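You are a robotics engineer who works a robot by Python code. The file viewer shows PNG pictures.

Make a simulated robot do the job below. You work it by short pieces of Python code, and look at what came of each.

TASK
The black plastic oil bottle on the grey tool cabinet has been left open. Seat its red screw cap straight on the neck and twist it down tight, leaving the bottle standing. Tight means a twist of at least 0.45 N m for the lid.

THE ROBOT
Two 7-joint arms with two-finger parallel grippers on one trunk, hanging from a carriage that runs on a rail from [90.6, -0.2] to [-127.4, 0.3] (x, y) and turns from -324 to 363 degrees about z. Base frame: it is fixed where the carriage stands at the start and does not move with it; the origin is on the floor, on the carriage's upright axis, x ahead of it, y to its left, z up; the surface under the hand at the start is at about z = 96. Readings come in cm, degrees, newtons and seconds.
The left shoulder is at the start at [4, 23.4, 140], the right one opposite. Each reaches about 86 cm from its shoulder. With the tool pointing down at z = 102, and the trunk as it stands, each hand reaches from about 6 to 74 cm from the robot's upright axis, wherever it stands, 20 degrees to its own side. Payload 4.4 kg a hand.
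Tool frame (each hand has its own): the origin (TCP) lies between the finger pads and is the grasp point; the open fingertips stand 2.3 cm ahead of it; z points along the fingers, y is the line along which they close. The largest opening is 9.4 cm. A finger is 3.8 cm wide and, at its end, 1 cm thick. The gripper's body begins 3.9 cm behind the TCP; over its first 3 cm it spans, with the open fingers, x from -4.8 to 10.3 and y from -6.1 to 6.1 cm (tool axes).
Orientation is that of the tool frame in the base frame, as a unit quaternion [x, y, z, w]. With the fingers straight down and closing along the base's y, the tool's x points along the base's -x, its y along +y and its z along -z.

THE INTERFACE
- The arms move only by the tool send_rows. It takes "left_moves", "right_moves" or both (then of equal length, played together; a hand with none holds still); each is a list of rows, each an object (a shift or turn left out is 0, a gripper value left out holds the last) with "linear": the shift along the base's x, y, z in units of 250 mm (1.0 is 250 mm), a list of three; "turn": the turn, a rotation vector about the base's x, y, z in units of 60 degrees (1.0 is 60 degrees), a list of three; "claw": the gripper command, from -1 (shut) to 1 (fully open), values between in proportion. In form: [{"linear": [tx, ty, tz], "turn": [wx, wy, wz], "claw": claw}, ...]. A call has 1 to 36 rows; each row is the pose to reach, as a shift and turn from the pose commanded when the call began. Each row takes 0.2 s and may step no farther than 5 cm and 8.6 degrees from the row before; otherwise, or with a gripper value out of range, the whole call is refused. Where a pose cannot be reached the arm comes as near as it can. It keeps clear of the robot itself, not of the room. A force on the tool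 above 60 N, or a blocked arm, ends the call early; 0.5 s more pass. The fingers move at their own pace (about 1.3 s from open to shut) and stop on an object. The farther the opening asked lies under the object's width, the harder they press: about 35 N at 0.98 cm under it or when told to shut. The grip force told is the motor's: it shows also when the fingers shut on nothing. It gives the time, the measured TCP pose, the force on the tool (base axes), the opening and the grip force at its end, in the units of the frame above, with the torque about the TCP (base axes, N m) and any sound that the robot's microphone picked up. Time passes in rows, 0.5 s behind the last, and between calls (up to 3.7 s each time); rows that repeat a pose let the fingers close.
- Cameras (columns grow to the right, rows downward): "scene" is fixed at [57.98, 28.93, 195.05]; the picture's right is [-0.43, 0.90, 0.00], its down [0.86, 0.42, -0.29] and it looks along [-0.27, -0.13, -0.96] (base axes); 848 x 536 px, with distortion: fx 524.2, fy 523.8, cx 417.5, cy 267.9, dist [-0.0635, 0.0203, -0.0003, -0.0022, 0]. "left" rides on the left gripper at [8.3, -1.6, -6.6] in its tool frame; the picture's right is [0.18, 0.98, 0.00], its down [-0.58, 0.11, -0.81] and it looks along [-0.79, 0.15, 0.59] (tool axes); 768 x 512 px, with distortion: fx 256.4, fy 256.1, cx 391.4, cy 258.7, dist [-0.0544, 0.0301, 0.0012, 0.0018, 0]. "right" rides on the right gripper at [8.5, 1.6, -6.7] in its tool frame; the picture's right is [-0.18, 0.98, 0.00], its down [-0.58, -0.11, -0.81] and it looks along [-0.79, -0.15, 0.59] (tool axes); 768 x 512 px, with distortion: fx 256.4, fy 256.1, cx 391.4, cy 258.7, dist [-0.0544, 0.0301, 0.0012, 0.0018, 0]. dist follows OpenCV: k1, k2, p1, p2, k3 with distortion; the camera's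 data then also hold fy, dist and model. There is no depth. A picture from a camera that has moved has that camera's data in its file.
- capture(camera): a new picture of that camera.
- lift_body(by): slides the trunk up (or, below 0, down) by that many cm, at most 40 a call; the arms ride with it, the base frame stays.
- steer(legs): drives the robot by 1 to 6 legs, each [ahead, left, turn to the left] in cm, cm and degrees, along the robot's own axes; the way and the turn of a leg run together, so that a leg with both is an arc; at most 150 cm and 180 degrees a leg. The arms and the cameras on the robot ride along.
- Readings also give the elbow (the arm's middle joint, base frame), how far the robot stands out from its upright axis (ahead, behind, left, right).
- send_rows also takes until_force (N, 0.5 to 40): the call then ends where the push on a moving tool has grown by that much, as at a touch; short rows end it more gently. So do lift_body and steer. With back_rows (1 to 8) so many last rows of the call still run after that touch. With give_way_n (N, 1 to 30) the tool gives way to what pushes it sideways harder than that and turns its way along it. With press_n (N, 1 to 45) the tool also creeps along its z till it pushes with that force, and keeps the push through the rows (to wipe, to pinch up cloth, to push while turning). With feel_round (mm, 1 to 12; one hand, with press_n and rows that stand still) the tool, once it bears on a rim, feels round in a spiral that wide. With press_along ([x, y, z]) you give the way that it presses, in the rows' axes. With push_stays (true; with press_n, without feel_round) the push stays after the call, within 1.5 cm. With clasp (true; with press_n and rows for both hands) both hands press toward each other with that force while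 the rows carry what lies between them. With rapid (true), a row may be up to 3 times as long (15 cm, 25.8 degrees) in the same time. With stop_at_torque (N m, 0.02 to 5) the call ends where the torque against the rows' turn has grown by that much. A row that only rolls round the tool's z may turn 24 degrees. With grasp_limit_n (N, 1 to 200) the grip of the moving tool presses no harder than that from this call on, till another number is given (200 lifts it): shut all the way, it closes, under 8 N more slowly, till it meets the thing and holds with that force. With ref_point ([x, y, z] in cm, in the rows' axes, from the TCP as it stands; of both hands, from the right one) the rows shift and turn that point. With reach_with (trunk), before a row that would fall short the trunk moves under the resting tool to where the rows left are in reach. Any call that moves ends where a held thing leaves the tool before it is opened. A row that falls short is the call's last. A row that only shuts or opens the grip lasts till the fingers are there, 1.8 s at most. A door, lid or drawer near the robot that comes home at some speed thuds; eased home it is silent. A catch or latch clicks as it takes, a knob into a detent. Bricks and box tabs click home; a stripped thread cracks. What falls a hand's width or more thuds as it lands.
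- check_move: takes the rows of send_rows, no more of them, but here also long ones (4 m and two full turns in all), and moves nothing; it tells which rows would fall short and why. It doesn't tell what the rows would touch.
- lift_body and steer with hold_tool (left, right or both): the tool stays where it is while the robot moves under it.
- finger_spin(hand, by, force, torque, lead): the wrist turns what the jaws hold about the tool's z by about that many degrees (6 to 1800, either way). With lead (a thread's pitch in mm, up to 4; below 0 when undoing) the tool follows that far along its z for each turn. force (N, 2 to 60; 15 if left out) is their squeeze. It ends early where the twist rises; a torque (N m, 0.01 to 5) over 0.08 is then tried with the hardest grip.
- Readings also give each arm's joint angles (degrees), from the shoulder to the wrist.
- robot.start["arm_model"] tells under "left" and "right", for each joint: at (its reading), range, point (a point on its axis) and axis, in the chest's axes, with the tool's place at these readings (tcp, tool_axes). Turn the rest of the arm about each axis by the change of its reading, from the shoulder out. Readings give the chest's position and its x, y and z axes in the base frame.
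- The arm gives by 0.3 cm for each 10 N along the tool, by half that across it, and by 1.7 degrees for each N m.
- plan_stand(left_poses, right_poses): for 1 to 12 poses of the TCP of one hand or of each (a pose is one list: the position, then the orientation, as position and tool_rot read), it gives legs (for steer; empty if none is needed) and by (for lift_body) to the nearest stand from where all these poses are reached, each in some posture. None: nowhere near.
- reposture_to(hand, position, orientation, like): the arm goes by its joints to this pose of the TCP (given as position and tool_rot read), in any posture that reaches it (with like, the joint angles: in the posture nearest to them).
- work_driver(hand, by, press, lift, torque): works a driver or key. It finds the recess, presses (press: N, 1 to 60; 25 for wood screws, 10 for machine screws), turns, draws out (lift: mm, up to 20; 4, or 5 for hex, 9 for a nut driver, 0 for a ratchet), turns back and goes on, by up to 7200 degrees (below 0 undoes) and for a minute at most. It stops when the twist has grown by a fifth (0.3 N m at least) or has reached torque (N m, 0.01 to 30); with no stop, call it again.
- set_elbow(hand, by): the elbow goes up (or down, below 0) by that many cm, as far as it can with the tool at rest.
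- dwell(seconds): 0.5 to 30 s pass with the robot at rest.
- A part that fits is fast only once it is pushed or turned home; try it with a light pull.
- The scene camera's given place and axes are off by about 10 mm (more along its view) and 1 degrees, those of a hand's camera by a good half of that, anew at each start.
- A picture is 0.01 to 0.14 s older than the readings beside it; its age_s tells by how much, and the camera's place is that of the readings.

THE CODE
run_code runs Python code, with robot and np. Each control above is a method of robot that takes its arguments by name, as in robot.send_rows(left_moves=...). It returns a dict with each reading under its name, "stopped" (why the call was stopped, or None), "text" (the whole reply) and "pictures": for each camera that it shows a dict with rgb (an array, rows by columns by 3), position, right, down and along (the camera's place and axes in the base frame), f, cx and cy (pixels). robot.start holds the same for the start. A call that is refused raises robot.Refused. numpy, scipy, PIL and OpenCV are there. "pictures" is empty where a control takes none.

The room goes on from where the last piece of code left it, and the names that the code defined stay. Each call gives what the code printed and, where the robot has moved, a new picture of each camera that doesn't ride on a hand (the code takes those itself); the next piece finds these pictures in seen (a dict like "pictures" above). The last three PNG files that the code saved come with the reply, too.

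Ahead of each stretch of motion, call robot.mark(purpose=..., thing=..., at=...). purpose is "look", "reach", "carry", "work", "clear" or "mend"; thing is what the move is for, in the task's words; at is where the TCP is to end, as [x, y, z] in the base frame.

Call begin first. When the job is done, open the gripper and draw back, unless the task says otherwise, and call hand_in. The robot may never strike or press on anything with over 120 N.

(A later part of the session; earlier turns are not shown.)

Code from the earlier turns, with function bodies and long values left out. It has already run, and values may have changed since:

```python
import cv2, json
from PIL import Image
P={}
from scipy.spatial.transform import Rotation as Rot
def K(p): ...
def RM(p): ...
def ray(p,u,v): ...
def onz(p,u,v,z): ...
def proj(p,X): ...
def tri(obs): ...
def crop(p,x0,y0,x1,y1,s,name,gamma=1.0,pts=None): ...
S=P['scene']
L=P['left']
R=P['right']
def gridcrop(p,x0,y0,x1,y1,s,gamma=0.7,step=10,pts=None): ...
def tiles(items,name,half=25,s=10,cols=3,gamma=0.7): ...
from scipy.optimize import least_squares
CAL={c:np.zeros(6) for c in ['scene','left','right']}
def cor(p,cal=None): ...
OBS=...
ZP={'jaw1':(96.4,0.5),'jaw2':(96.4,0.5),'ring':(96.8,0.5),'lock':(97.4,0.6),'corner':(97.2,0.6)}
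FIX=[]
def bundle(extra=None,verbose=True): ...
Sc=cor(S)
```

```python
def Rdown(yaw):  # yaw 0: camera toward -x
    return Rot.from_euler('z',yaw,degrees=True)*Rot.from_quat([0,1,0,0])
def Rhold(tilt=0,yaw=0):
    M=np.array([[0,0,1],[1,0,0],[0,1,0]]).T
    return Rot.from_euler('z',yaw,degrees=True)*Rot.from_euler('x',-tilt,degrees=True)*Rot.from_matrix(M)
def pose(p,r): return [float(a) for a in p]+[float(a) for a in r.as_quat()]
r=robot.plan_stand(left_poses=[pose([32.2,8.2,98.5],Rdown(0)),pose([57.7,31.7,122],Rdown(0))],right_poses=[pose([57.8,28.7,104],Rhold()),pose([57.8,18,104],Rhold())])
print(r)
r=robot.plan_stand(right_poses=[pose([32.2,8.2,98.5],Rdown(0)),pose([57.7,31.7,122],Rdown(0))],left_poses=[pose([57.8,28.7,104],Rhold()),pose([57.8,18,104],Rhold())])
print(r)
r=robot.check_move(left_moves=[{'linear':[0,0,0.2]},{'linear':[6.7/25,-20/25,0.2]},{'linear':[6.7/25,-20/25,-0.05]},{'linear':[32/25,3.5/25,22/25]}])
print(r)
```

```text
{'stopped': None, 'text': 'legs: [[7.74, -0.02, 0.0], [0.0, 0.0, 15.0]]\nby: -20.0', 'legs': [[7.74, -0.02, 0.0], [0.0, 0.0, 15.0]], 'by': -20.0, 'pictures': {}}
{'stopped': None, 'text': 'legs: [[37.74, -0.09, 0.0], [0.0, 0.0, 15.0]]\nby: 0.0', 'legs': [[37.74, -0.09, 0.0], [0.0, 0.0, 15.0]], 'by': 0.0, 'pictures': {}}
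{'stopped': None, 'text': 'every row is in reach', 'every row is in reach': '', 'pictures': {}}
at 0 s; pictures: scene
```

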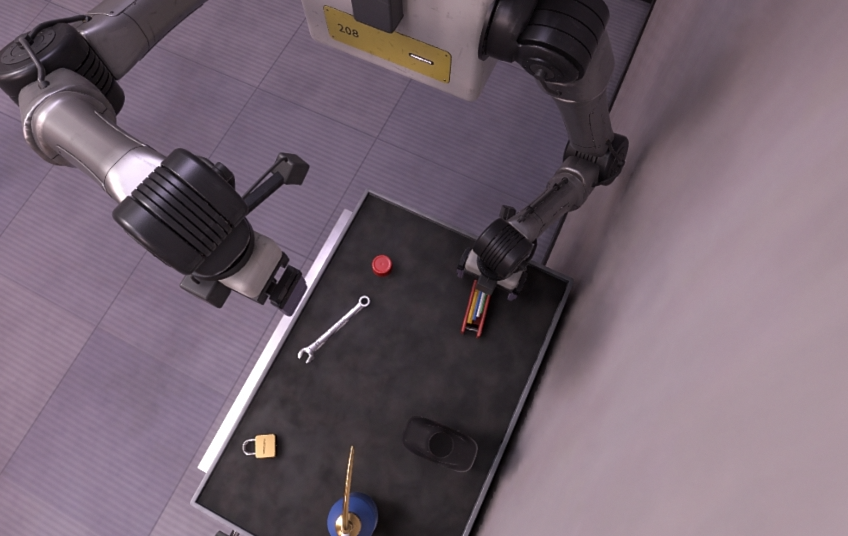

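```python
AM=robot.start['arm_model']
def fk(h,q):
    m=AM[h]; Rm=np.eye(3); t=np.zeros(3); pts=[];axs=[]
    for i in range(7):
        p=np.array(m['point'][i]);a=np.array(m['axis'][i]);a=a/np.linalg.norm(a)
        pts.append(Rm@p+t);axs.append(Rm@a)
        Ri=cv2.Rodrigues(a*np.radians(q[i]-m['at'][i]))[0]
        t=t+Rm@(p-Ri@p);Rm=Rm@Ri
    return Rm@np.array(m['tcp'])+t,Rm@np.array(m['tool_axes']).T,np.array(pts),np.array(axs)
def chest(st):
    return np.array([st[0],0,st[2]]),Rot.from_euler('z',st[1],degrees=True).as_matrix()
def ik(h,q,st,p,r,it=40):
    c,Rc=chest(st); pl=Rc.T@(np.array(p)-c); Rl=Rc.T@r.as_matrix(); q=np.array(q,float)
    lo,hi=np.array(AM[h]['range']).T
    for k in range(it):
        t,Rm,pts,axs=fk(h,q)
        e=np.r_[(pl-t)/30,Rot.from_matrix(Rl@Rm.T).as_rotvec()]
        if np.linalg.norm(e)<5e-4: break
        J=np.vstack([np.cross(axs,t-pts).T/30,axs.T])
        w=np.ones(7)
        for _ in range(3):
            Jw=J*w; dq=np.degrees(Jw.T@np.linalg.solve(Jw@Jw.T+1e-3*np.eye(6),e))
            bad=((q+dq>hi-1)&(dq>0))|((q+dq<lo+1)&(dq<0))
            if not bad.any():break
            w[bad]=0
        q=np.clip(q+dq*min(1,10/max(1e-9,abs(dq).max())),lo+1,hi-1)
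    return q,np.linalg.norm(e),Rc@pts[3]+c
def sim(h,q,keys,n=12):
    for a,b in zip(keys[:-1],keys[1:]):
        mx=-99;me=0
        for s in np.linspace(0,1,n+1)[1:]:
            st=np.array(a[0])*(1-s)+np.array(b[0])*s;p=np.array(a[1])*(1-s)+np.array(b[1])*s
            r=Rot.from_rotvec((b[2]*a[2].inv()).as_rotvec()*s)*a[2]
            q,e,el=ik(h,q,st,p,r);mx=max(mx,el[1]);me=max(me,e)
        print(' ',h,np.array(b[1]),'q',q.round(0),'err %.3f'%me,'elbow',el.round(0),'max y %.0f'%mx)
    return q
qL=robot.start['left_joint angles'];qR=robot.start['right_joint angles']
s0=(0,0,140)
for s1 in [(20,30,155),(18,40,158),(15,45,155),(22,45,160)]:
    print(s1)
    sim('left',qL,[(s0,[25.5,28.2,100],Rdown(0)),(s0,[26,28.2,105],Rdown(0)),(s0,[32.2,8.2,105],Rdown(0)),(s0,[32.2,8.2,98.5],Rdown(0)),(s1,[57.7,31.7,122],Rdown(0)),(s1,[57.7,31.7,118],Rdown(30)),(s1,[57.7,31.7,118],Rdown(120)),(s1,[57.7,31.7,118],Rdown(180))])
    sim('right',qR,[(s0,[50.2,5.1,142.4],Rdown(0)),(s1,[57.8,15,107],Rhold(10)),(s1,[57.8,28.7,104],Rhold(10))])
```

```text
(20, 30, 155)
  left [ 26.   28.2 105. ] q [ -12.   39.  -11.  142.   38. -114.   40.] err 0.000 elbow [  1.  46. 110.] max y 46
  left [ 32.2   8.2 105. ] q [  29.   26.  -60.  127.   42. -114.   75.] err 0.000 elbow [ 22.  37. 110.] max y 47
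  left [32.2  8.2 98.5] q [  25.   27.  -63.  120.   36. -104.   71.] err 0.000 elbow [ 20.  38. 109.] max y 38
  left [ 57.7  31.7 122. ] q [  48.   23.  -61.  100.   53. -104.   32.] err 0.000 elbow [ 29.  47. 132.] max y 47
  left [ 57.7  31.7 118. ] q [  42.   21.  -57.   97.   46. -102.   57.] err 0.000 elbow [ 28.  44. 129.] max y 47
  left [ 57.7  31.7 118. ] q [  30.   10.  -38.   97.   28. -113.  132.] err 0.000 elbow [ 27.  37. 124.] max y 44
  left [ 57.7  31.7 118. ] q [  19.   -8.  -16.   95.   -2. -114.  166.] err 0.069 elbow [ 28.  25. 121.] max y 36
  right [ 57.8  15.  107. ] q [   1.   25.  -39.   92.  -63.   23. -101.] err 0.000 elbow [ 45. -29. 120.] max y -25
  right [ 57.8  28.7 104. ] q [  12.    6.  -41.   68.  -65.   24. -108.] err 0.000 elbow [ 45. -15. 119.] max y -15
(18, 40, 158)
  left [ 26.   28.2 105. ] q [ -12.   39.  -11.  142.   38. -114.   40.] err 0.000 elbow [  1.  46. 110.] max y 46
  left [ 32.2   8.2 105. ] q [  29.   26.  -60.  127.   42. -114.   75.] err 0.000 elbow [ 22.  37. 110.] max y 47
  left [32.2  8.2 98.5] q [  25.   27.  -63.  120.   36. -104.   71.] err 0.000 elbow [ 20.  38. 109.] max y 38
  left [ 57.7  31.7 122. ] q [ 51.   9. -67.  84.  50. -98.  23.] err 0.000 elbow [ 27.  42. 136.] max y 43
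  left [ 57.7  31.7 118. ] q [ 46.   7. -63.  79.  43. -96.  48.] err 0.000 elbow [ 26.  40. 133.] max y 42
  left [ 57.7  31.7 118. ] q [  35.   -1.  -44.   79.   24. -105.  125.] err 0.000 elbow [ 26.  33. 129.] max y 39
  left [ 57.7  31.7 118. ] q [  27.  -12.  -26.   79.    2. -108.  169.] err 0.000 elbow [ 26.  26. 127.] max y 33
  right [ 57.8  15.  107. ] q [  -8.   24.  -26.   88.  -55.   27. -113.] err 0.000 elbow [ 44. -27. 123.] max y -25
  right [ 57.8  28.7 104. ] q [   8.    8.  -30.   66.  -57.   27. -118.] err 0.000 elbow [ 45. -13. 121.] max y -13
(15, 45, 155)
  left [ 26.   28.2 105. ] q [ -12.   39.  -11.  142.   38. -114.   40.] err 0.000 elbow [  1.  46. 110.] max y 46
  left [ 32.2   8.2 105. ] q [  29.   26.  -60.  127.   42. -114.   75.] err 0.000 elbow [ 22.  37. 110.] max y 47
  left [32.2  8.2 98.5] q [  25.   27.  -63.  120.   36. -104.   71.] err 0.000 elbow [ 20.  38. 109.] max y 38
  left [ 57.7  31.7 122. ] q [ 57.  -0. -68.  73.  51. -98.  19.] err 0.000 elbow [ 26.  40. 135.] max y 42
  left [ 57.7  31.7 118. ] q [ 52.  -2. -64.  69.  44. -96.  44.] err 0.000 elbow [ 26.  38. 133.] max y 40
  left [ 57.7  31.7 118. ] q [  42.   -9.  -47.   69.   26. -104.  124.] err 0.000 elbow [ 25.  32. 129.] max y 37
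  left [ 57.7  31.7 118. ] q [  35.  -18.  -30.   69.    4. -107.  170.] err 0.000 elbow [ 26.  26. 128.] max y 32
  right [ 57.8  15.  107. ] q [ -10.   29.  -21.   94.  -54.   24. -108.] err 0.000 elbow [ 44. -28. 122.] max y -25
  right [ 57.8  28.7 104. ] q [   7.   16.  -29.   74.  -57.   23. -110.] err 0.000 elbow [ 45. -15. 119.] max y -15
(22, 45, 160)
  left [ 26.   28.2 105. ] q [ -12.   39.  -11.  142.   38. -114.   40.] err 0.000 elbow [  1.  46. 110.] max y 46
  left [ 32.2   8.2 105. ] q [  29.   26.  -60.  127.   42. -114.   75.] err 0.000 elbow [ 22.  37. 110.] max y 47
  left [32.2  8.2 98.5] q [  25.   27.  -63.  120.   36. -104.   71.] err 0.000 elbow [ 20.  38. 109.] max y 38
  left [ 57.7  31.7 122. ] q [ 49.   9. -70.  86.  49. -97.  22.] err 0.000 elbow [ 27.  42. 136.] max y 43
  left [ 57.7  31.7 118. ] q [ 43.   7. -66.  82.  41. -95.  47.] err 0.000 elbow [ 26.  39. 133.] max y 42
  left [ 57.7  31.7 118. ] q [  31.   -1.  -46.   82.   22. -104.  123.] err 0.000 elbow [ 25.  32. 129.] max y 39
  left [ 57.7  31.7 118. ] q [  24.  -10.  -32.   82.    5. -107.  170.] err 0.000 elbow [ 26.  26. 128.] max y 32
  right [ 57.8  15.  107. ] q [ -16.   19.  -19.   89.  -55.   27. -119.] err 0.000 elbow [ 45. -27. 125.] max y -25
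  right [ 57.8  28.7 104. ] q [   1.    6.  -23.   68.  -57.   27. -124.] err 0.000 elbow [ 46. -13. 123.] max y -13
at 0 s; pictures: none, as the robot has not moved
```

```python
def ride(p,r,sa,sb):
    ca,Ra=chest(sa);cb,Rb=chest(sb)
    return Rb@Ra.T@(np.array(p)-ca)+cb, Rot.from_matrix(Rb@Ra.T)*r
for s1 in [(15,45,157),(15,50,157),(12,40,157)]:
    print(s1);sa=(0,0,s1[2]);dz=s1[2]-140
    q=sim('left',qL,[(sa,[25.5,28.2,100+dz],Rdown(0)),(sa,[32.2,8.2,105],Rdown(0)),(sa,[32.2,8.2,98.5],Rdown(0)),(sa,[40,-4,118],Rdown(0))])
    p,r=ride([40,-4,118],Rdown(0),sa,s1)
    print(p)
    sim('left',q,[(s1,p,r),(s1,[57.7,31.7,125],Rdown(150)),(s1,[57.7,31.7,118],Rdown(150)),(s1,[57.7,31.7,118],Rdown(60)),(s1,[57.7,31.7,118],Rdown(-40))])
    p,r=ride([57.8,5,118],Rhold(25),s1,sa);print(p,r.as_matrix())
    q=sim('right',qR,[(sa,[50.2,5.1,142.4+dz],Rdown(0)),(sa,p,r)])
    sim('right',q,[(s1,[57.8,5,118],Rhold(25)),(s1,[57.8,18,106],Rhold(10)),(s1,[57.8,28.7,104],Rhold(10))])
```

```text
(15, 45, 157)
  left [ 32.2   8.2 105. ] q [ -5.   2. -28. 104.  -0. -99.  28.] err 0.000 elbow [  3.  23. 119.] max y 36
  left [32.2  8.2 98.5] q [ -5.   2. -28.  92.  -0. -87.  28.] err 0.000 elbow [  4.  23. 119.] max y 24
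  left [ 40  -4 118] q [   9.  -18.  -28.   98.  -12. -113.   26.] err 0.032 elbow [ 12.  10. 123.] max y 23
[ 46.11  25.46 118.  ]
  left [ 57.7  31.7 125. ] q [  40.  -14.  -36.   74.   15. -113.  147.] err 0.050 elbow [ 27.  30. 131.] max y 31
  left [ 57.7  31.7 118. ] q [  37.  -13.  -38.   66.   14. -103.  146.] err 0.000 elbow [ 25.  29. 130.] max y 29
  left [ 57.7  31.7 118. ] q [ 46.  -5. -57.  66.  35. -98.  69.] err 0.000 elbow [ 25.  35. 132.] max y 35
  left [ 57.7  31.7 118. ] q [ 56.  -1. -74.  66.  52. -89. -23.] err 0.000 elbow [ 26.  39. 137.] max y 39
[ 33.8  -26.73 118.  ] [[ 0.3   0.71  0.64]
 [ 0.3  -0.71  0.64]
 [ 0.91  0.   -0.42]]
  right [ 33.8  -26.73 118.  ] q [ -17.   64.  -31.  121. -143.    3.    2.] err 0.000 elbow [  1. -56. 139.] max y -29
  right [ 57.8  18.  106. ] q [  11.   41.  -59.   85. -149.  -21.    4.] err 0.000 elbow [ 55. -25. 128.] max y -25
  right [ 57.8  28.7 104. ] q [  22.   27.  -64.   69. -151.  -20.    7.] err 0.000 elbow [ 55. -14. 125.] max y -14
(15, 50, 157)
  left [ 32.2   8.2 105. ] q [ -5.   2. -28. 104.  -0. -99.  28.] err 0.000 elbow [  3.  23. 119.] max y 36
  left [32.2  8.2 98.5] q [ -5.   2. -28.  92.  -0. -87.  28.] err 0.000 elbow [  4.  23. 119.] max y 24
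  left [ 40  -4 118] q [   9.  -18.  -28.   98.  -12. -113.   26.] err 0.032 elbow [ 12.  10. 123.] max y 23
[ 43.78  28.07 118.  ]
  left [ 57.7  31.7 125. ] q [  40.  -21.  -34.   68.    8. -111.  142.] err 0.042 elbow [ 27.  27. 132.] max y 27
  left [ 57.7  31.7 118. ] q [  37.  -20.  -35.   60.    7. -101.  141.] err 0.000 elbow [ 26.  26. 131.] max y 27
  left [ 57.7  31.7 118. ] q [ 45. -13. -53.  60.  28. -97.  62.] err 0.000 elbow [ 25.  32. 133.] max y 32
  left [ 57.7  31.7 118. ] q [ 54.  -8. -71.  60.  47. -90. -28.] err 0.000 elbow [ 25.  36. 136.] max y 36
[ 31.34 -29.57 118.  ] [[ 0.32  0.64  0.69]
 [ 0.27 -0.77  0.58]
 [ 0.91  0.   -0.42]]
  right [ 31.34 -29.57 118.  ] q [ -32.   63.  -17.  123. -158.    1.   16.] err 0.000 elbow [ -3. -56. 140.] max y -29
  right [ 57.8  18.  106. ] q [  -1.   40.  -44.   88. -162.  -19.   12.] err 0.000 elbow [ 54. -25. 127.] max y -25
  right [ 57.8  28.7 104. ] q [  13.   28.  -51.   72. -163.  -18.   14.] err 0.000 elbow [ 54. -15. 124.] max y -15
(12, 40, 157)
  left [ 32.2   8.2 105. ] q [ -5.   2. -28. 104.  -0. -99.  28.] err 0.000 elbow [  3.  23. 119.] max y 36
  left [32.2  8.2 98.5] q [ -5.   2. -28.  92.  -0. -87.  28.] err 0.000 elbow [  4.  23. 119.] max y 24
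  left [ 40  -4 118] q [   9.  -18.  -28.   98.  -12. -113.   26.] err 0.032 elbow [ 12.  10. 123.] max y 23
[ 45.21  22.65 118.  ]
  left [ 57.7  31.7 125. ] q [  38.  -22.  -18.   70.   -5. -113.  136.] err 0.045 elbow [ 27.  24. 132.] max y 24
  left [ 57.7  31.7 118. ] q [  35.  -21.  -19.   63.   -5. -102.  136.] err 0.000 elbow [ 26.  24. 130.] max y 24
  left [ 57.7  31.7 118. ] q [  41.  -10.  -38.   63.   17. -101.   59.] err 0.000 elbow [ 25.  30. 131.] max y 30
  left [ 57.7  31.7 118. ] q [ 49.  -3. -58.  63.  39. -95. -29.] err 0.000 elbow [ 25.  36. 134.] max y 36
[ 38.3  -25.61 118.  ] [[ 0.27  0.77  0.58]
 [ 0.32 -0.64  0.69]
 [ 0.91  0.   -0.42]]
  right [ 38.3  -25.61 118.  ] q [  15.   69.  -63.  116. -103.   -3.  -30.] err 0.000 elbow [ 10. -57. 142.] max y -28
  right [ 57.8  18.  106. ] q [  33.   41.  -89.   79. -125.  -31.   -6.] err 0.000 elbow [ 57. -21. 132.] max y -21
  right [ 57.8  28.7 104. ] q [  39.   24.  -91.   60. -127.  -30.    1.] err 0.000 elbow [ 55. -11. 129.] max y -11
at 0 s; pictures: none, as the robot has not moved
```

```python
def show(r):
    print('stopped:',r['stopped']); print(r['text'])
robot.mark(purpose='reach',thing='red screw cap',at=[32.2,8.2,98.5])
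r=robot.lift_body(by=20); show(r); last=r
def cur(h): return np.array(last[h+'_position']),Rot.from_quat(last[h+'_tool_rot'])
def ease(n):
    t=np.linspace(0,1,n+1)[1:]; return 0.5*(t+ (1-np.cos(np.pi*t))/2) if n<4 else 0.3*t+0.7*(1-np.cos(np.pi*t))/2
def rows(h,p1,r1,n,claw=None,via=None,rv=None):
    p0,r0=cur(h); p1=np.array(p1,float)
    if rv is None: rv=(r1*r0.inv()).as_rotvec(degrees=True)
    out=[]
    for s in ease(n):
        p=p0+(p1-p0)*s if via is None else (1-s)**2*p0+2*s*(1-s)*np.array(via)+s*s*p1
        d={'linear':[float(a) for a in (p-p0)/25],'turn':[float(a) for a in np.array(rv)*s/60]}
        if claw is not None: d['claw']=claw
        out.append(d)
    return out
def snap(c):
    p=robot.capture(camera=c)['pictures'][c]; p['cam']=c; return p
L1=snap('left');R1=snap('right')
Image.fromarray(gridcrop(L1,0,0,768,512,2,0.7,50)).save('a.png');Image.fromarray(gridcrop(R1,0,0,768,512,2,0.7,50)).save('b.png')
sa=(0.3,0,160);s1=(12,45,160)
pR,rR=ride([57.8,10,110],Rhold(10),s1,sa);print(pR)
lm=rows('left',[32.2,8.2,104],Rdown(60),22,0.5);rm=rows('right',pR,rR,22)
print(robot.check_move(left_moves=lm,right_moves=rm)['text'])
```

```text
stopped: None
time: 3.0
left_position: [25.51, 28.16, 119.96]
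left_tool_rot: [0.0, 1.0, -0.001, -0.001]
left_ft_force: [0.3, -0.9, -0.1]
left_wrist_torque: [0.01, 0.04, 0.0]
left_grip_width: 9.39
left_grasp_force: 0.0
left_joint angles: [-18.7, 21.4, -2.7, 135.8, 21.1, -113.4, 18.5]
left_elbow: [-4.39, 36.93, 125.74]
right_position: [50.34, 5.16, 162.35]
right_tool_rot: [0.0, 1.0, 0.0, 0.001]
right_ft_force: [0.5, -0.5, 0.0]
right_wrist_torque: [0.01, 0.01, 0.0]
right_grip_width: 9.39
right_grasp_force: 0.1
right_joint angles: [99.2, 5.4, -71.6, 80.8, -83.6, 110.3, -101.9]
right_elbow: [40.86, -23.87, 166.75]
trunk travel left (down, up): [-73.7, 3.3]
robot x, y, heading: [0.31, -0.09, -0.1]
stands out: [55.1, 11.7, 43.9, 31.3]
chest position: [0.1, -0.06, 159.96]
chest axes: [[1.0, 0.0, 0.0], [0.0, 1.0, 0.0], [0.0, 0.0, 1.0]]
[ 39.76 -25.31 110.  ]
every row is in reach
at 3 s; pictures: scene, a.png, b.png
```

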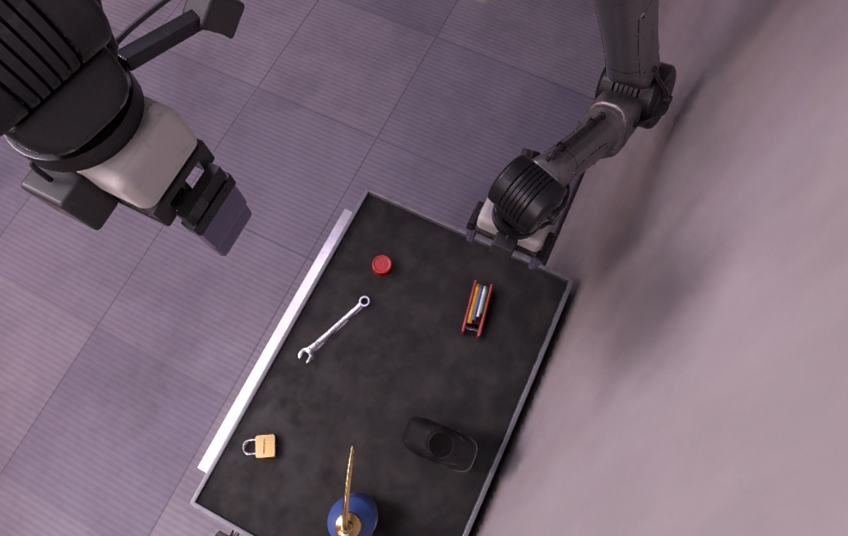

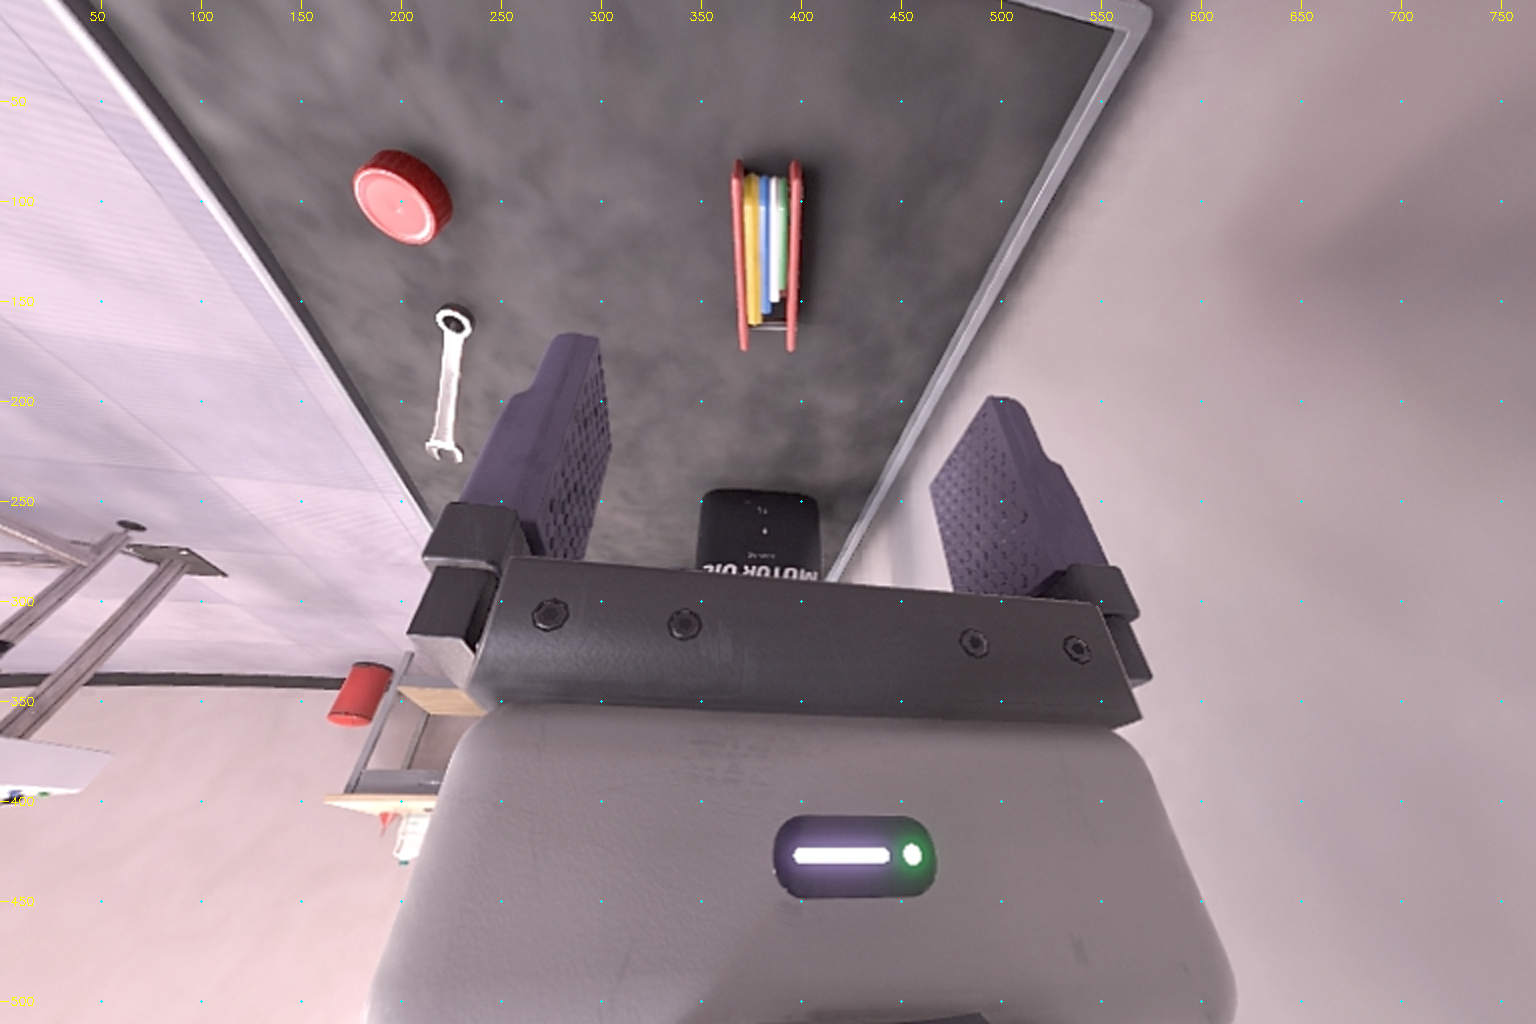

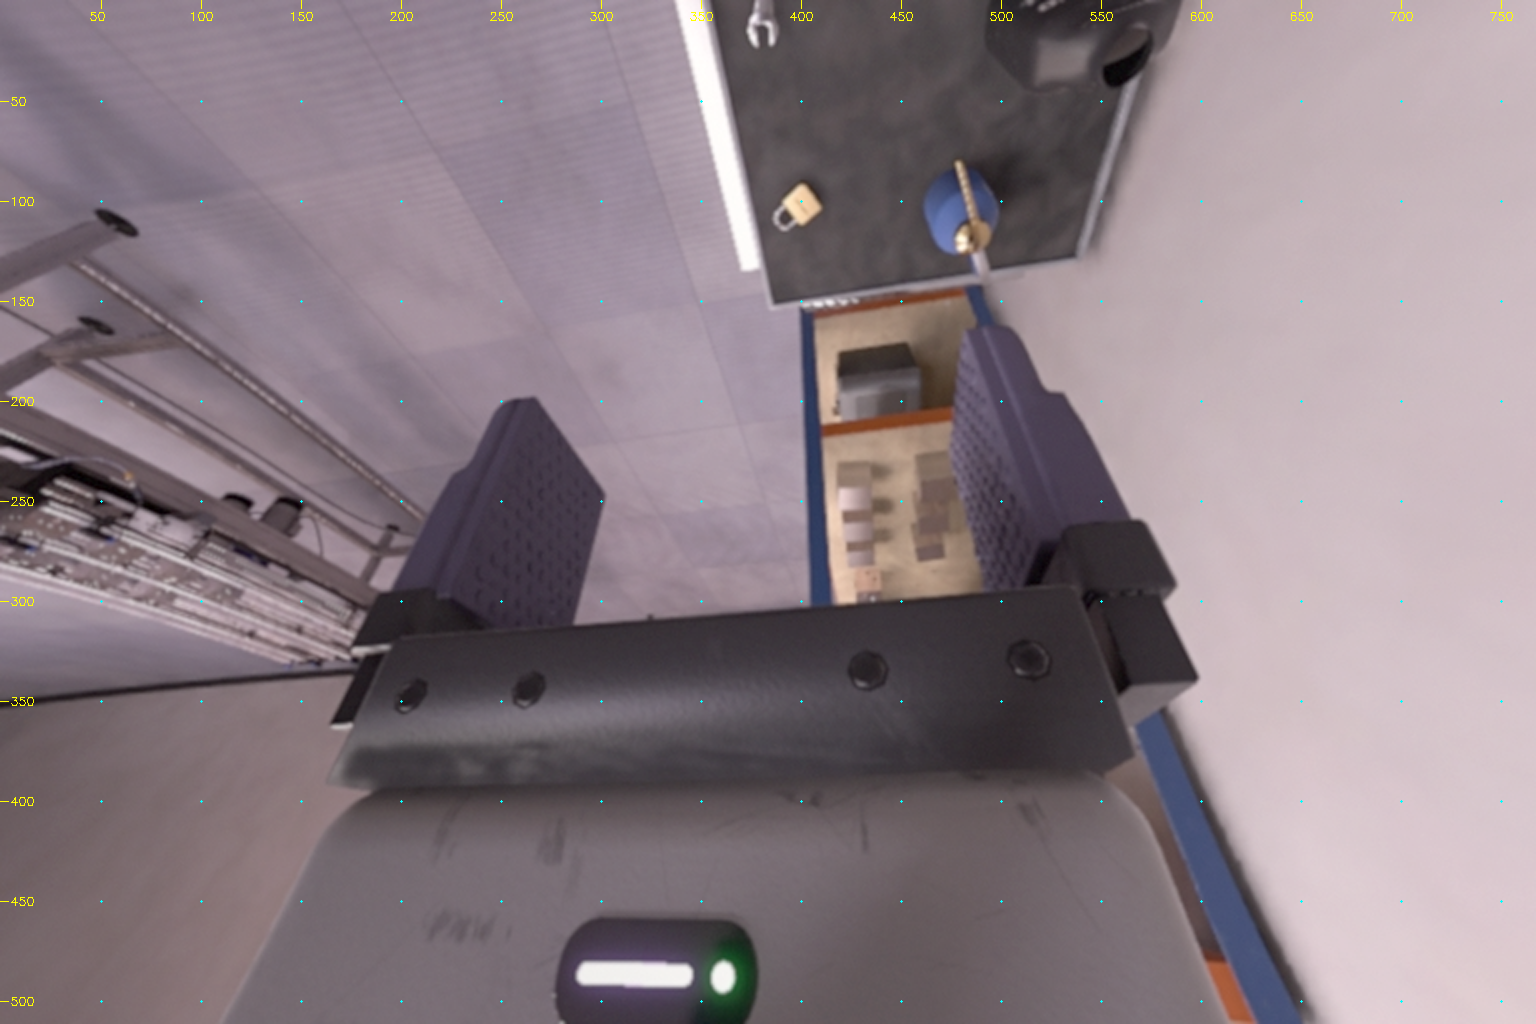

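```python
q=sim('right',qR,[(sa,[50.3,5.1,162.4],Rdown(0)),(sa,pR,rR)],n=24)
sim('right',q,[(s1,[57.8,10,110],Rhold(10)),(s1,[57.8,18,106],Rhold(10)),(s1,[57.8,28.3,104],Rhold(10))])
print((rR*Rdown(0).inv()).as_rotvec(degrees=True))
tiles([(L1,201,100),(L1,226,160),(L1,222,224),(R1,381,20),(R1,400,102),(R1,563,27),(L1,382,262),(R,585,12),(R1,480,85)],'a.png',s=9)
```

```text
right [ 39.76 -25.31 110.  ] q [ -12.   33.  -18.   88.  -42.   31. -119.] err 0.000 elbow [  0. -43. 128.] max y -27
  right [ 57.8  18.  106. ] q [  -1.   23.  -23.   74.  -44.   32. -122.] err 0.000 elbow [ 43. -22. 125.] max y -22
  right [ 57.8  28.3 104. ] q [  12.   12.  -26.   56.  -46.   33. -126.] err 0.000 elbow [ 43. -11. 124.] max y -11
[  90.63   37.54 -108.01]
at 3 s; pictures: a.png
```

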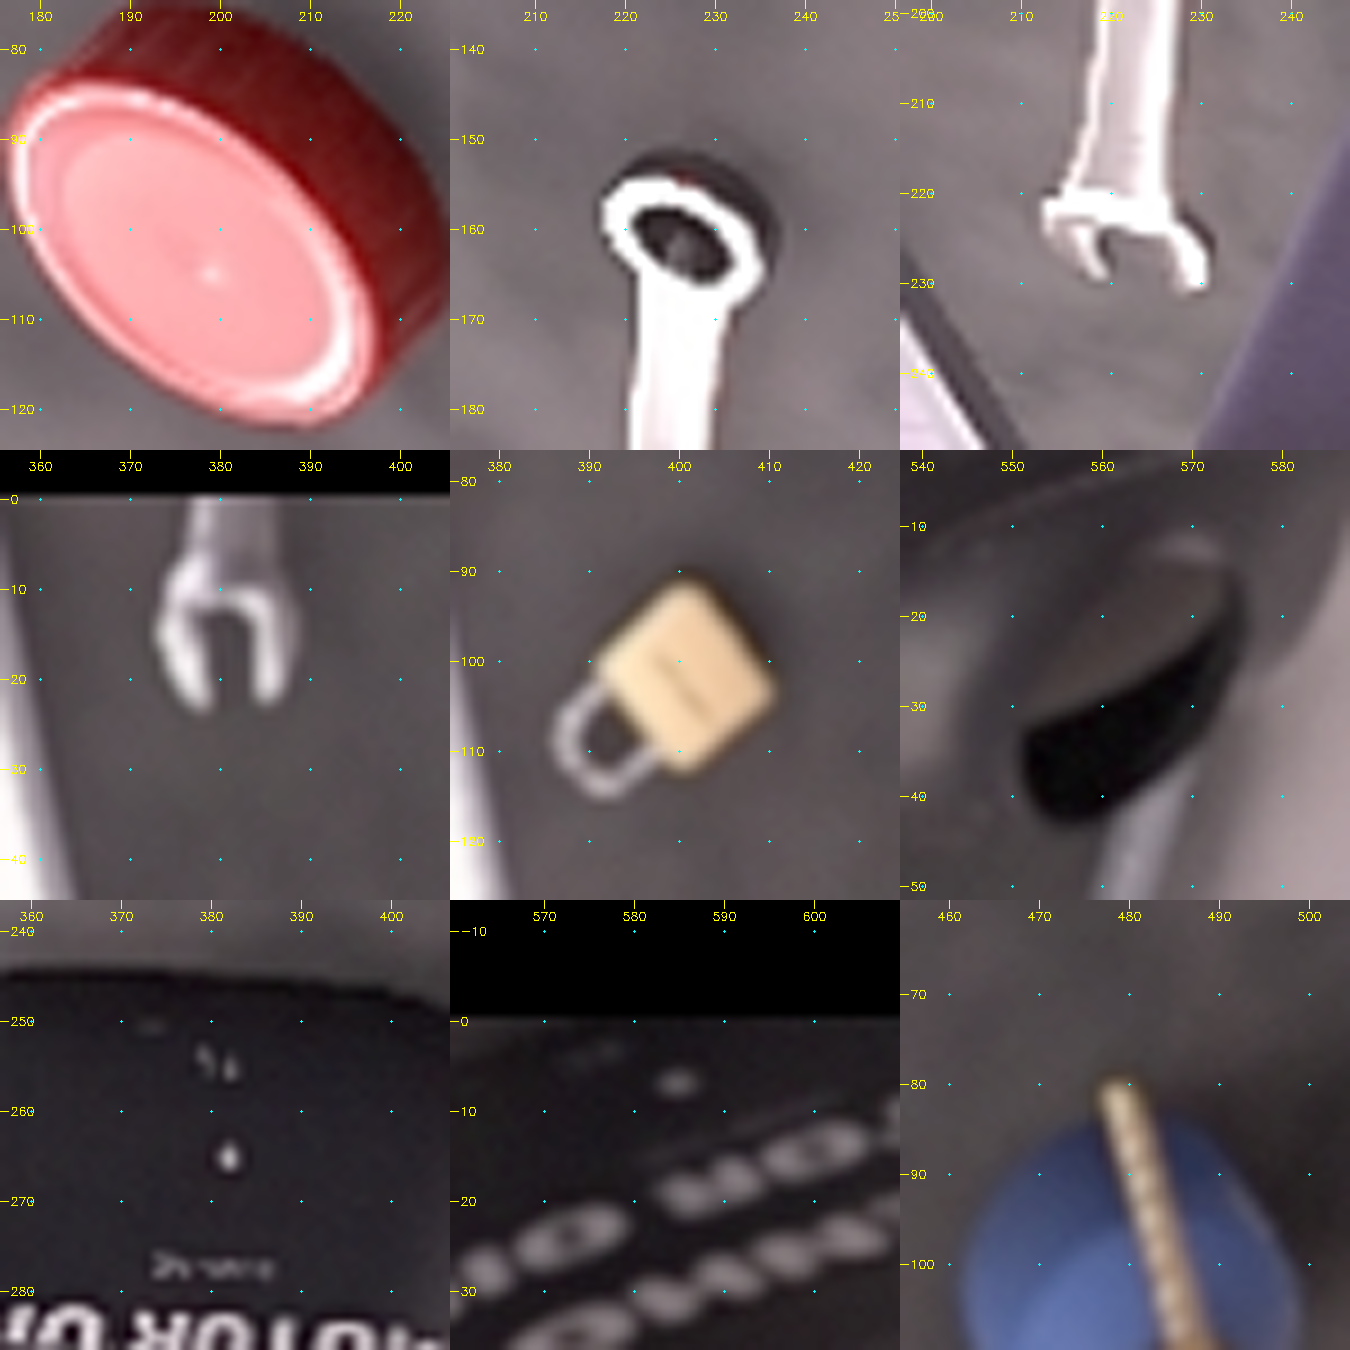

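```python
OBS['cap'].append((L1,197.6,103.3));OBS['ring'].append((L1,226.2,161.6))
OBS['jaw1']+=[(L1,219,229.4),(R1,378,23.2)];OBS['jaw2']+=[(L1,229.3,230.7),(R1,385.3,22.5)]
OBS['lock'].append((R1,400.7,101.8));OBS['neck'].append((R1,563.3,28.6));OBS['spout'].append((R1,479,80.8))
OBS['drop']=[(L1,382,265.1),(R,584.8,6.9)]
X=bundle()
cp=X['cap']
lm=rows('left',[cp[0],cp[1],103.5],Rdown(60),25,0.5);rm=rows('right',pR,rR,25)
robot.mark(purpose='reach',thing='red screw cap',at=[float(cp[0]),float(cp[1]),98.5])
r=robot.send_rows(left_moves=lm,right_moves=rm);show(r);last=r
L2=snap('left');Image.fromarray(gridcrop(L2,0,0,768,512,2,0.8,50)).save('a.png')
```

```text
scene [-0.12 -0.42  1.51 -0.39  0.36 -0.65] [0.48 0.55 0.62 0.33 0.29 0.3 ]
left [-0.25  0.2  -0.73  0.62 -0.05 -0.25] [0.28 0.26 0.31 0.18 0.27 0.24]
right [ 0.4  -0.1   0.55  0.39 -0.28 -0.32] [0.28 0.26 0.31 0.16 0.28 0.23]
cap [32.37  8.07 97.7 ] [0.33 0.3  0.22] [0.0, 0.2, 0.5]
ring [40.23  8.09 96.55] [0.34 0.29 0.21] [0.4, 0.3, 0.4]
jaw1 [55.21  2.06 96.4 ] [0.35 0.3  0.21] [0.2, 0.2, 0.4, 0.3, 0.3]
jaw2 [55.35  3.67 96.37] [0.34 0.3  0.21] [0.3, 0.3, 0.4, 0.8, 0.2]
lock [71.23  4.41 97.57] [0.38 0.33 0.24] [0.4, 0.0, 0.1, 0.5]
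corner [85.06 -2.4  97.33] [0.44 0.37 0.28] [0.3, 0.6, 0.3]
neck [ 57.62  31.49 116.96] [0.34 0.34 0.34] [0.4, 0.2, 0.2]
spout [ 63.39  20.   114.19] [0.35 0.31 0.36] [0.3, 0.2, 0.2]
handle [80.73 -6.11 93.05] [0.48 0.41 0.61] [0.4, 0.5]
drop [ 54.94  31.76 100.81] [0.35 0.32 0.29] [0.5, 0.3]
cost 11.447052745066395
stopped: None
time: 8.5
left_position: [32.37, 8.16, 103.6]
left_tool_rot: [-0.499, 0.867, 0.003, 0.0]
left_ft_force: [0.6, 0.3, -0.6]
left_wrist_torque: [0.02, 0.0, -0.02]
left_grip_width: 7.09
left_grasp_force: 0.2
left_joint angles: [-9.1, -8.7, -16.1, 96.2, -11.0, -90.0, 74.7]
left_elbow: [0.96, 16.94, 123.26]
right_position: [39.65, -25.48, 110.06]
right_tool_rot: [0.708, 0.291, 0.594, -0.246]
right_ft_force: [0.1, -0.1, -0.3]
right_wrist_torque: [-0.01, 0.03, -0.01]
right_grip_width: 9.39
right_grasp_force: 0.1
right_joint angles: [-11.8, 34.0, -19.9, 88.3, -38.2, 30.0, -120.9]
right_elbow: [0.5, -43.54, 128.39]
left joints allow a turn about the tool's z of: [350.0, 0.0]
right joints allow a turn about the tool's z of: [360.0, -70.0]
trunk travel left (down, up): [-73.7, 3.3]
robot x, y, heading: [0.31, -0.09, -0.1]
stands out: [45.5, 9.4, 30.0, 51.3]
chest position: [0.1, -0.05, 159.91]
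chest axes: [[1.0, 0.0, 0.0], [0.0, 1.0, 0.0001], [0.0, -0.0001, 1.0]]
at 8 s; pictures: scene, a.png
```

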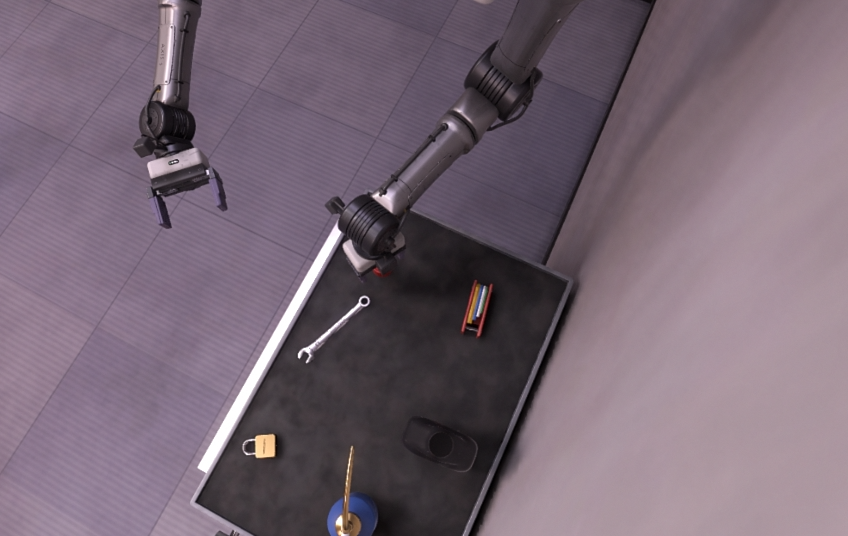

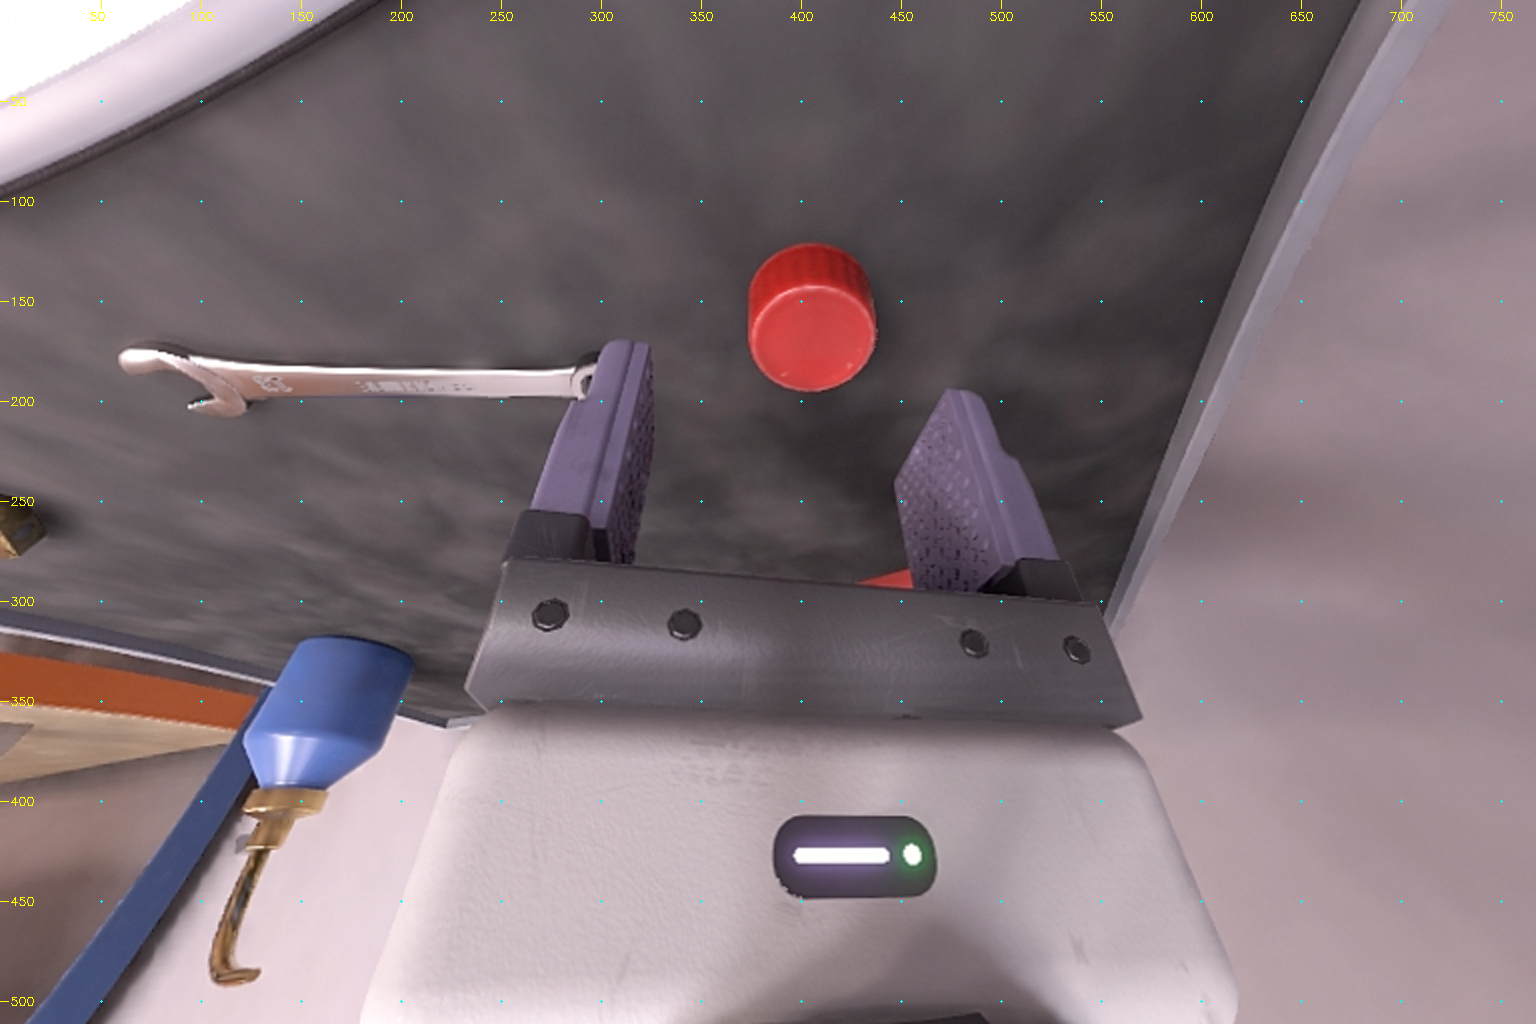

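```python
T2=cur('left')
tiles([(L2,78,190),(L2,120,480),(L2,318,185),(L2,470,205),(L2,450,238),(L2,322,225),(L1,295,180),(L1,495,210),(L1,468,240)],'a.png',s=9)
Image.fromarray(gridcrop(L2,360,110,450,205,10,0.9)).save('b.png')
print(onz(cor(L2),405.5,169.5,97.7))
```

```text
[31.85  8.41 97.7 ]
at 8 s; pictures: a.png, b.png
```

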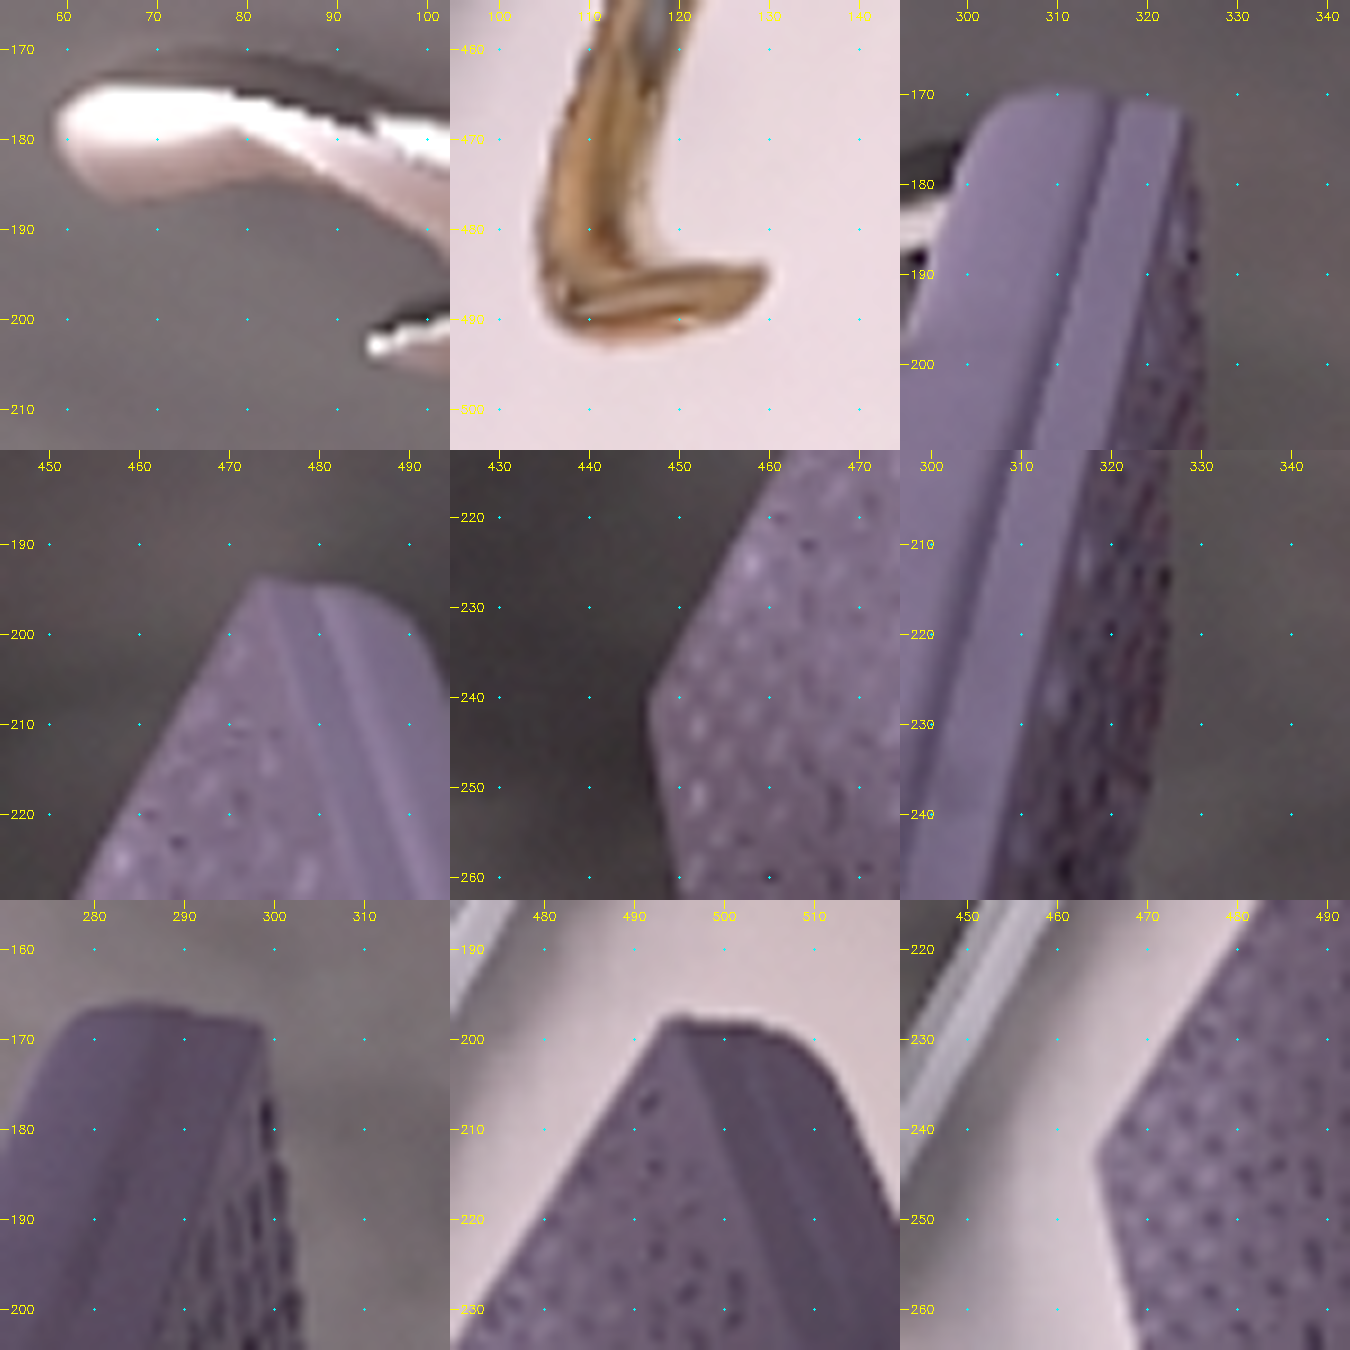

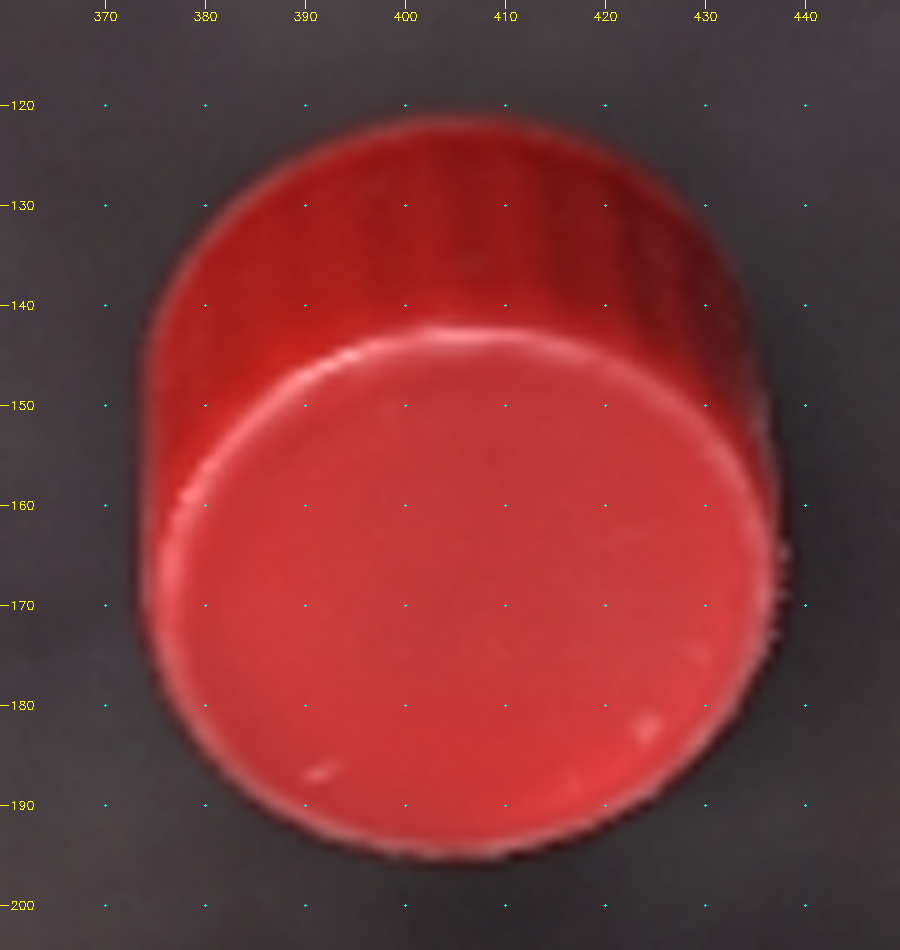

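```python
OBS['cap'].append((L2,406,168.6));OBS['jaw1'].append((L2,59,179));OBS['jaw2'].append((L2,93.3,203.3));OBS['spout'].append((L2,127.5,485.5))
T0=(np.array(robot.start['left_position']),Rot.from_quat(robot.start['left_tool_rot']))
def tips(T,w,hx=1.7,z=2.3): return T[0]+T[1].apply([[hx,w/2,z],[-hx,w/2,z],[hx,-w/2,z],[-hx,-w/2,z]])
X=bundle()
for p,T,w,px in [(L,T0,9.39,[(493.7,197.3),(464,243),(299,168.5),(305.5,222)]),(L2,T2,7.09,[(473,193.6),(446.3,240),(324.3,171.5),(326.3,224)])]:
    q=cor(p)
    for (u,v),sg in zip(px,[1,1,-1,-1]):
        d=T[1].inv().apply(ray(q,u,v));o=T[1].inv().apply(q['position']-T[0])
        print(o+d*(2.3-o[2])/d[2],sg*w/2)
```

```text
scene [ 0.32 -0.43  1.7  -0.74  0.55 -0.7 ] [0.4  0.48 0.51 0.27 0.25 0.29]
left [-0.54  0.31 -1.22  0.24 -0.2  -0.61] [0.15 0.21 0.15 0.13 0.25 0.21]
right [ 0.21 -0.48  0.14  0.34 -0.22 -0.23] [0.22 0.21 0.22 0.15 0.25 0.22]
cap [31.85  7.93 97.97] [0.1  0.15 0.19] [0.3, 0.3, 1.1, 0.4]
ring [39.62  7.94 96.76] [0.13 0.15 0.2 ] [0.4, 0.4, 0.5]
jaw1 [54.58  1.75 96.23] [0.12 0.13 0.2 ] [0.6, 1.5, 0.7, 1.0, 0.7, 1.3]
jaw2 [54.64  3.55 96.49] [0.12 0.13 0.2 ] [0.1, 0.4, 0.7, 0.7, 0.6, 0.5]
lock [70.57  4.2  97.48] [0.18 0.17 0.23] [0.4, 0.2, 0.2, 0.6]
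corner [84.45 -2.63 97.11] [0.27 0.22 0.26] [0.3, 0.5, 0.4]
neck [ 57.04  31.42 116.72] [0.14 0.19 0.29] [0.5, 0.3, 0.5]
spout [ 62.86  19.95 113.75] [0.13 0.15 0.19] [0.5, 0.7, 0.3, 0.4]
handle [80.08 -6.31 92.97] [0.33 0.28 0.6 ] [0.3, 0.5]
drop [ 54.2   31.41 101.09] [0.15 0.16 0.27] [0.1, 0.1]
cost 24.071256009100626
[1.39 4.31 2.3 ] 4.695
[-2.28  4.29  2.3 ] 4.695
[ 1.45 -5.11  2.3 ] -4.695
[-2.  -5.1  2.3] -4.695
[1.88 3.15 2.3 ] 3.545
[-1.68  3.08  2.3 ] 3.545
[ 1.91 -3.92  2.3 ] -3.545
[-1.49 -3.89  2.3 ] -3.545
at 8 s; pictures: none, as the robot has not moved
```

```python
np.set_printoptions(precision=3,suppress=True)
T1=(np.array([25.51,28.16,119.96]),Rot.from_quat([0.0,1.0,-0.001,-0.001]))
for p,T in [(L,T0),(L1,T1),(L2,T2)]:
    print(T[1].inv().apply(p['position']-T[0]),T[1].inv().apply(RM(p)).ravel())
for i in range(3):
    r=robot.capture(camera='left');print({k:v for k,v in r.items() if k!='pictures'},r['pictures']['left']['position'])
print(last['left_tool_rot'],last['left_position'])
for rr in [robot.start,last]:
    t,Rm,_,_=fk('left',rr['left_joint angles']);print(t+rr['chest position'],Rot.from_matrix(Rm).as_quat())
```

```text
[ 8.11  -1.713 -6.647] [ 0.184  0.983 -0.002 -0.581  0.107 -0.807 -0.793  0.149  0.591]
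[ 8.263 -1.593 -6.43 ] [ 0.184  0.983 -0.002 -0.581  0.107 -0.807 -0.793  0.15   0.591]
[ 8.457 -1.641 -6.504] [ 0.184  0.983  0.    -0.581  0.109 -0.807 -0.793  0.149  0.591]
{'stopped': None, 'text': 'taken', 'taken': ''} [ 29.56  -0.01 110.07]
{'stopped': None, 'text': 'taken', 'taken': ''} [ 29.56  -0.01 110.07]
{'stopped': None, 'text': 'taken', 'taken': ''} [ 29.56  -0.01 110.07]
[-0.499, 0.867, 0.003, 0.0] [32.37, 8.16, 103.6]
[ 25.628  28.161 100.008] [ 0.  1. -0.  0.]
[ 32.475   8.033 103.595] [-0.499  0.867  0.003 -0.   ]
at 8 s; pictures: none, as the robot has not moved
```

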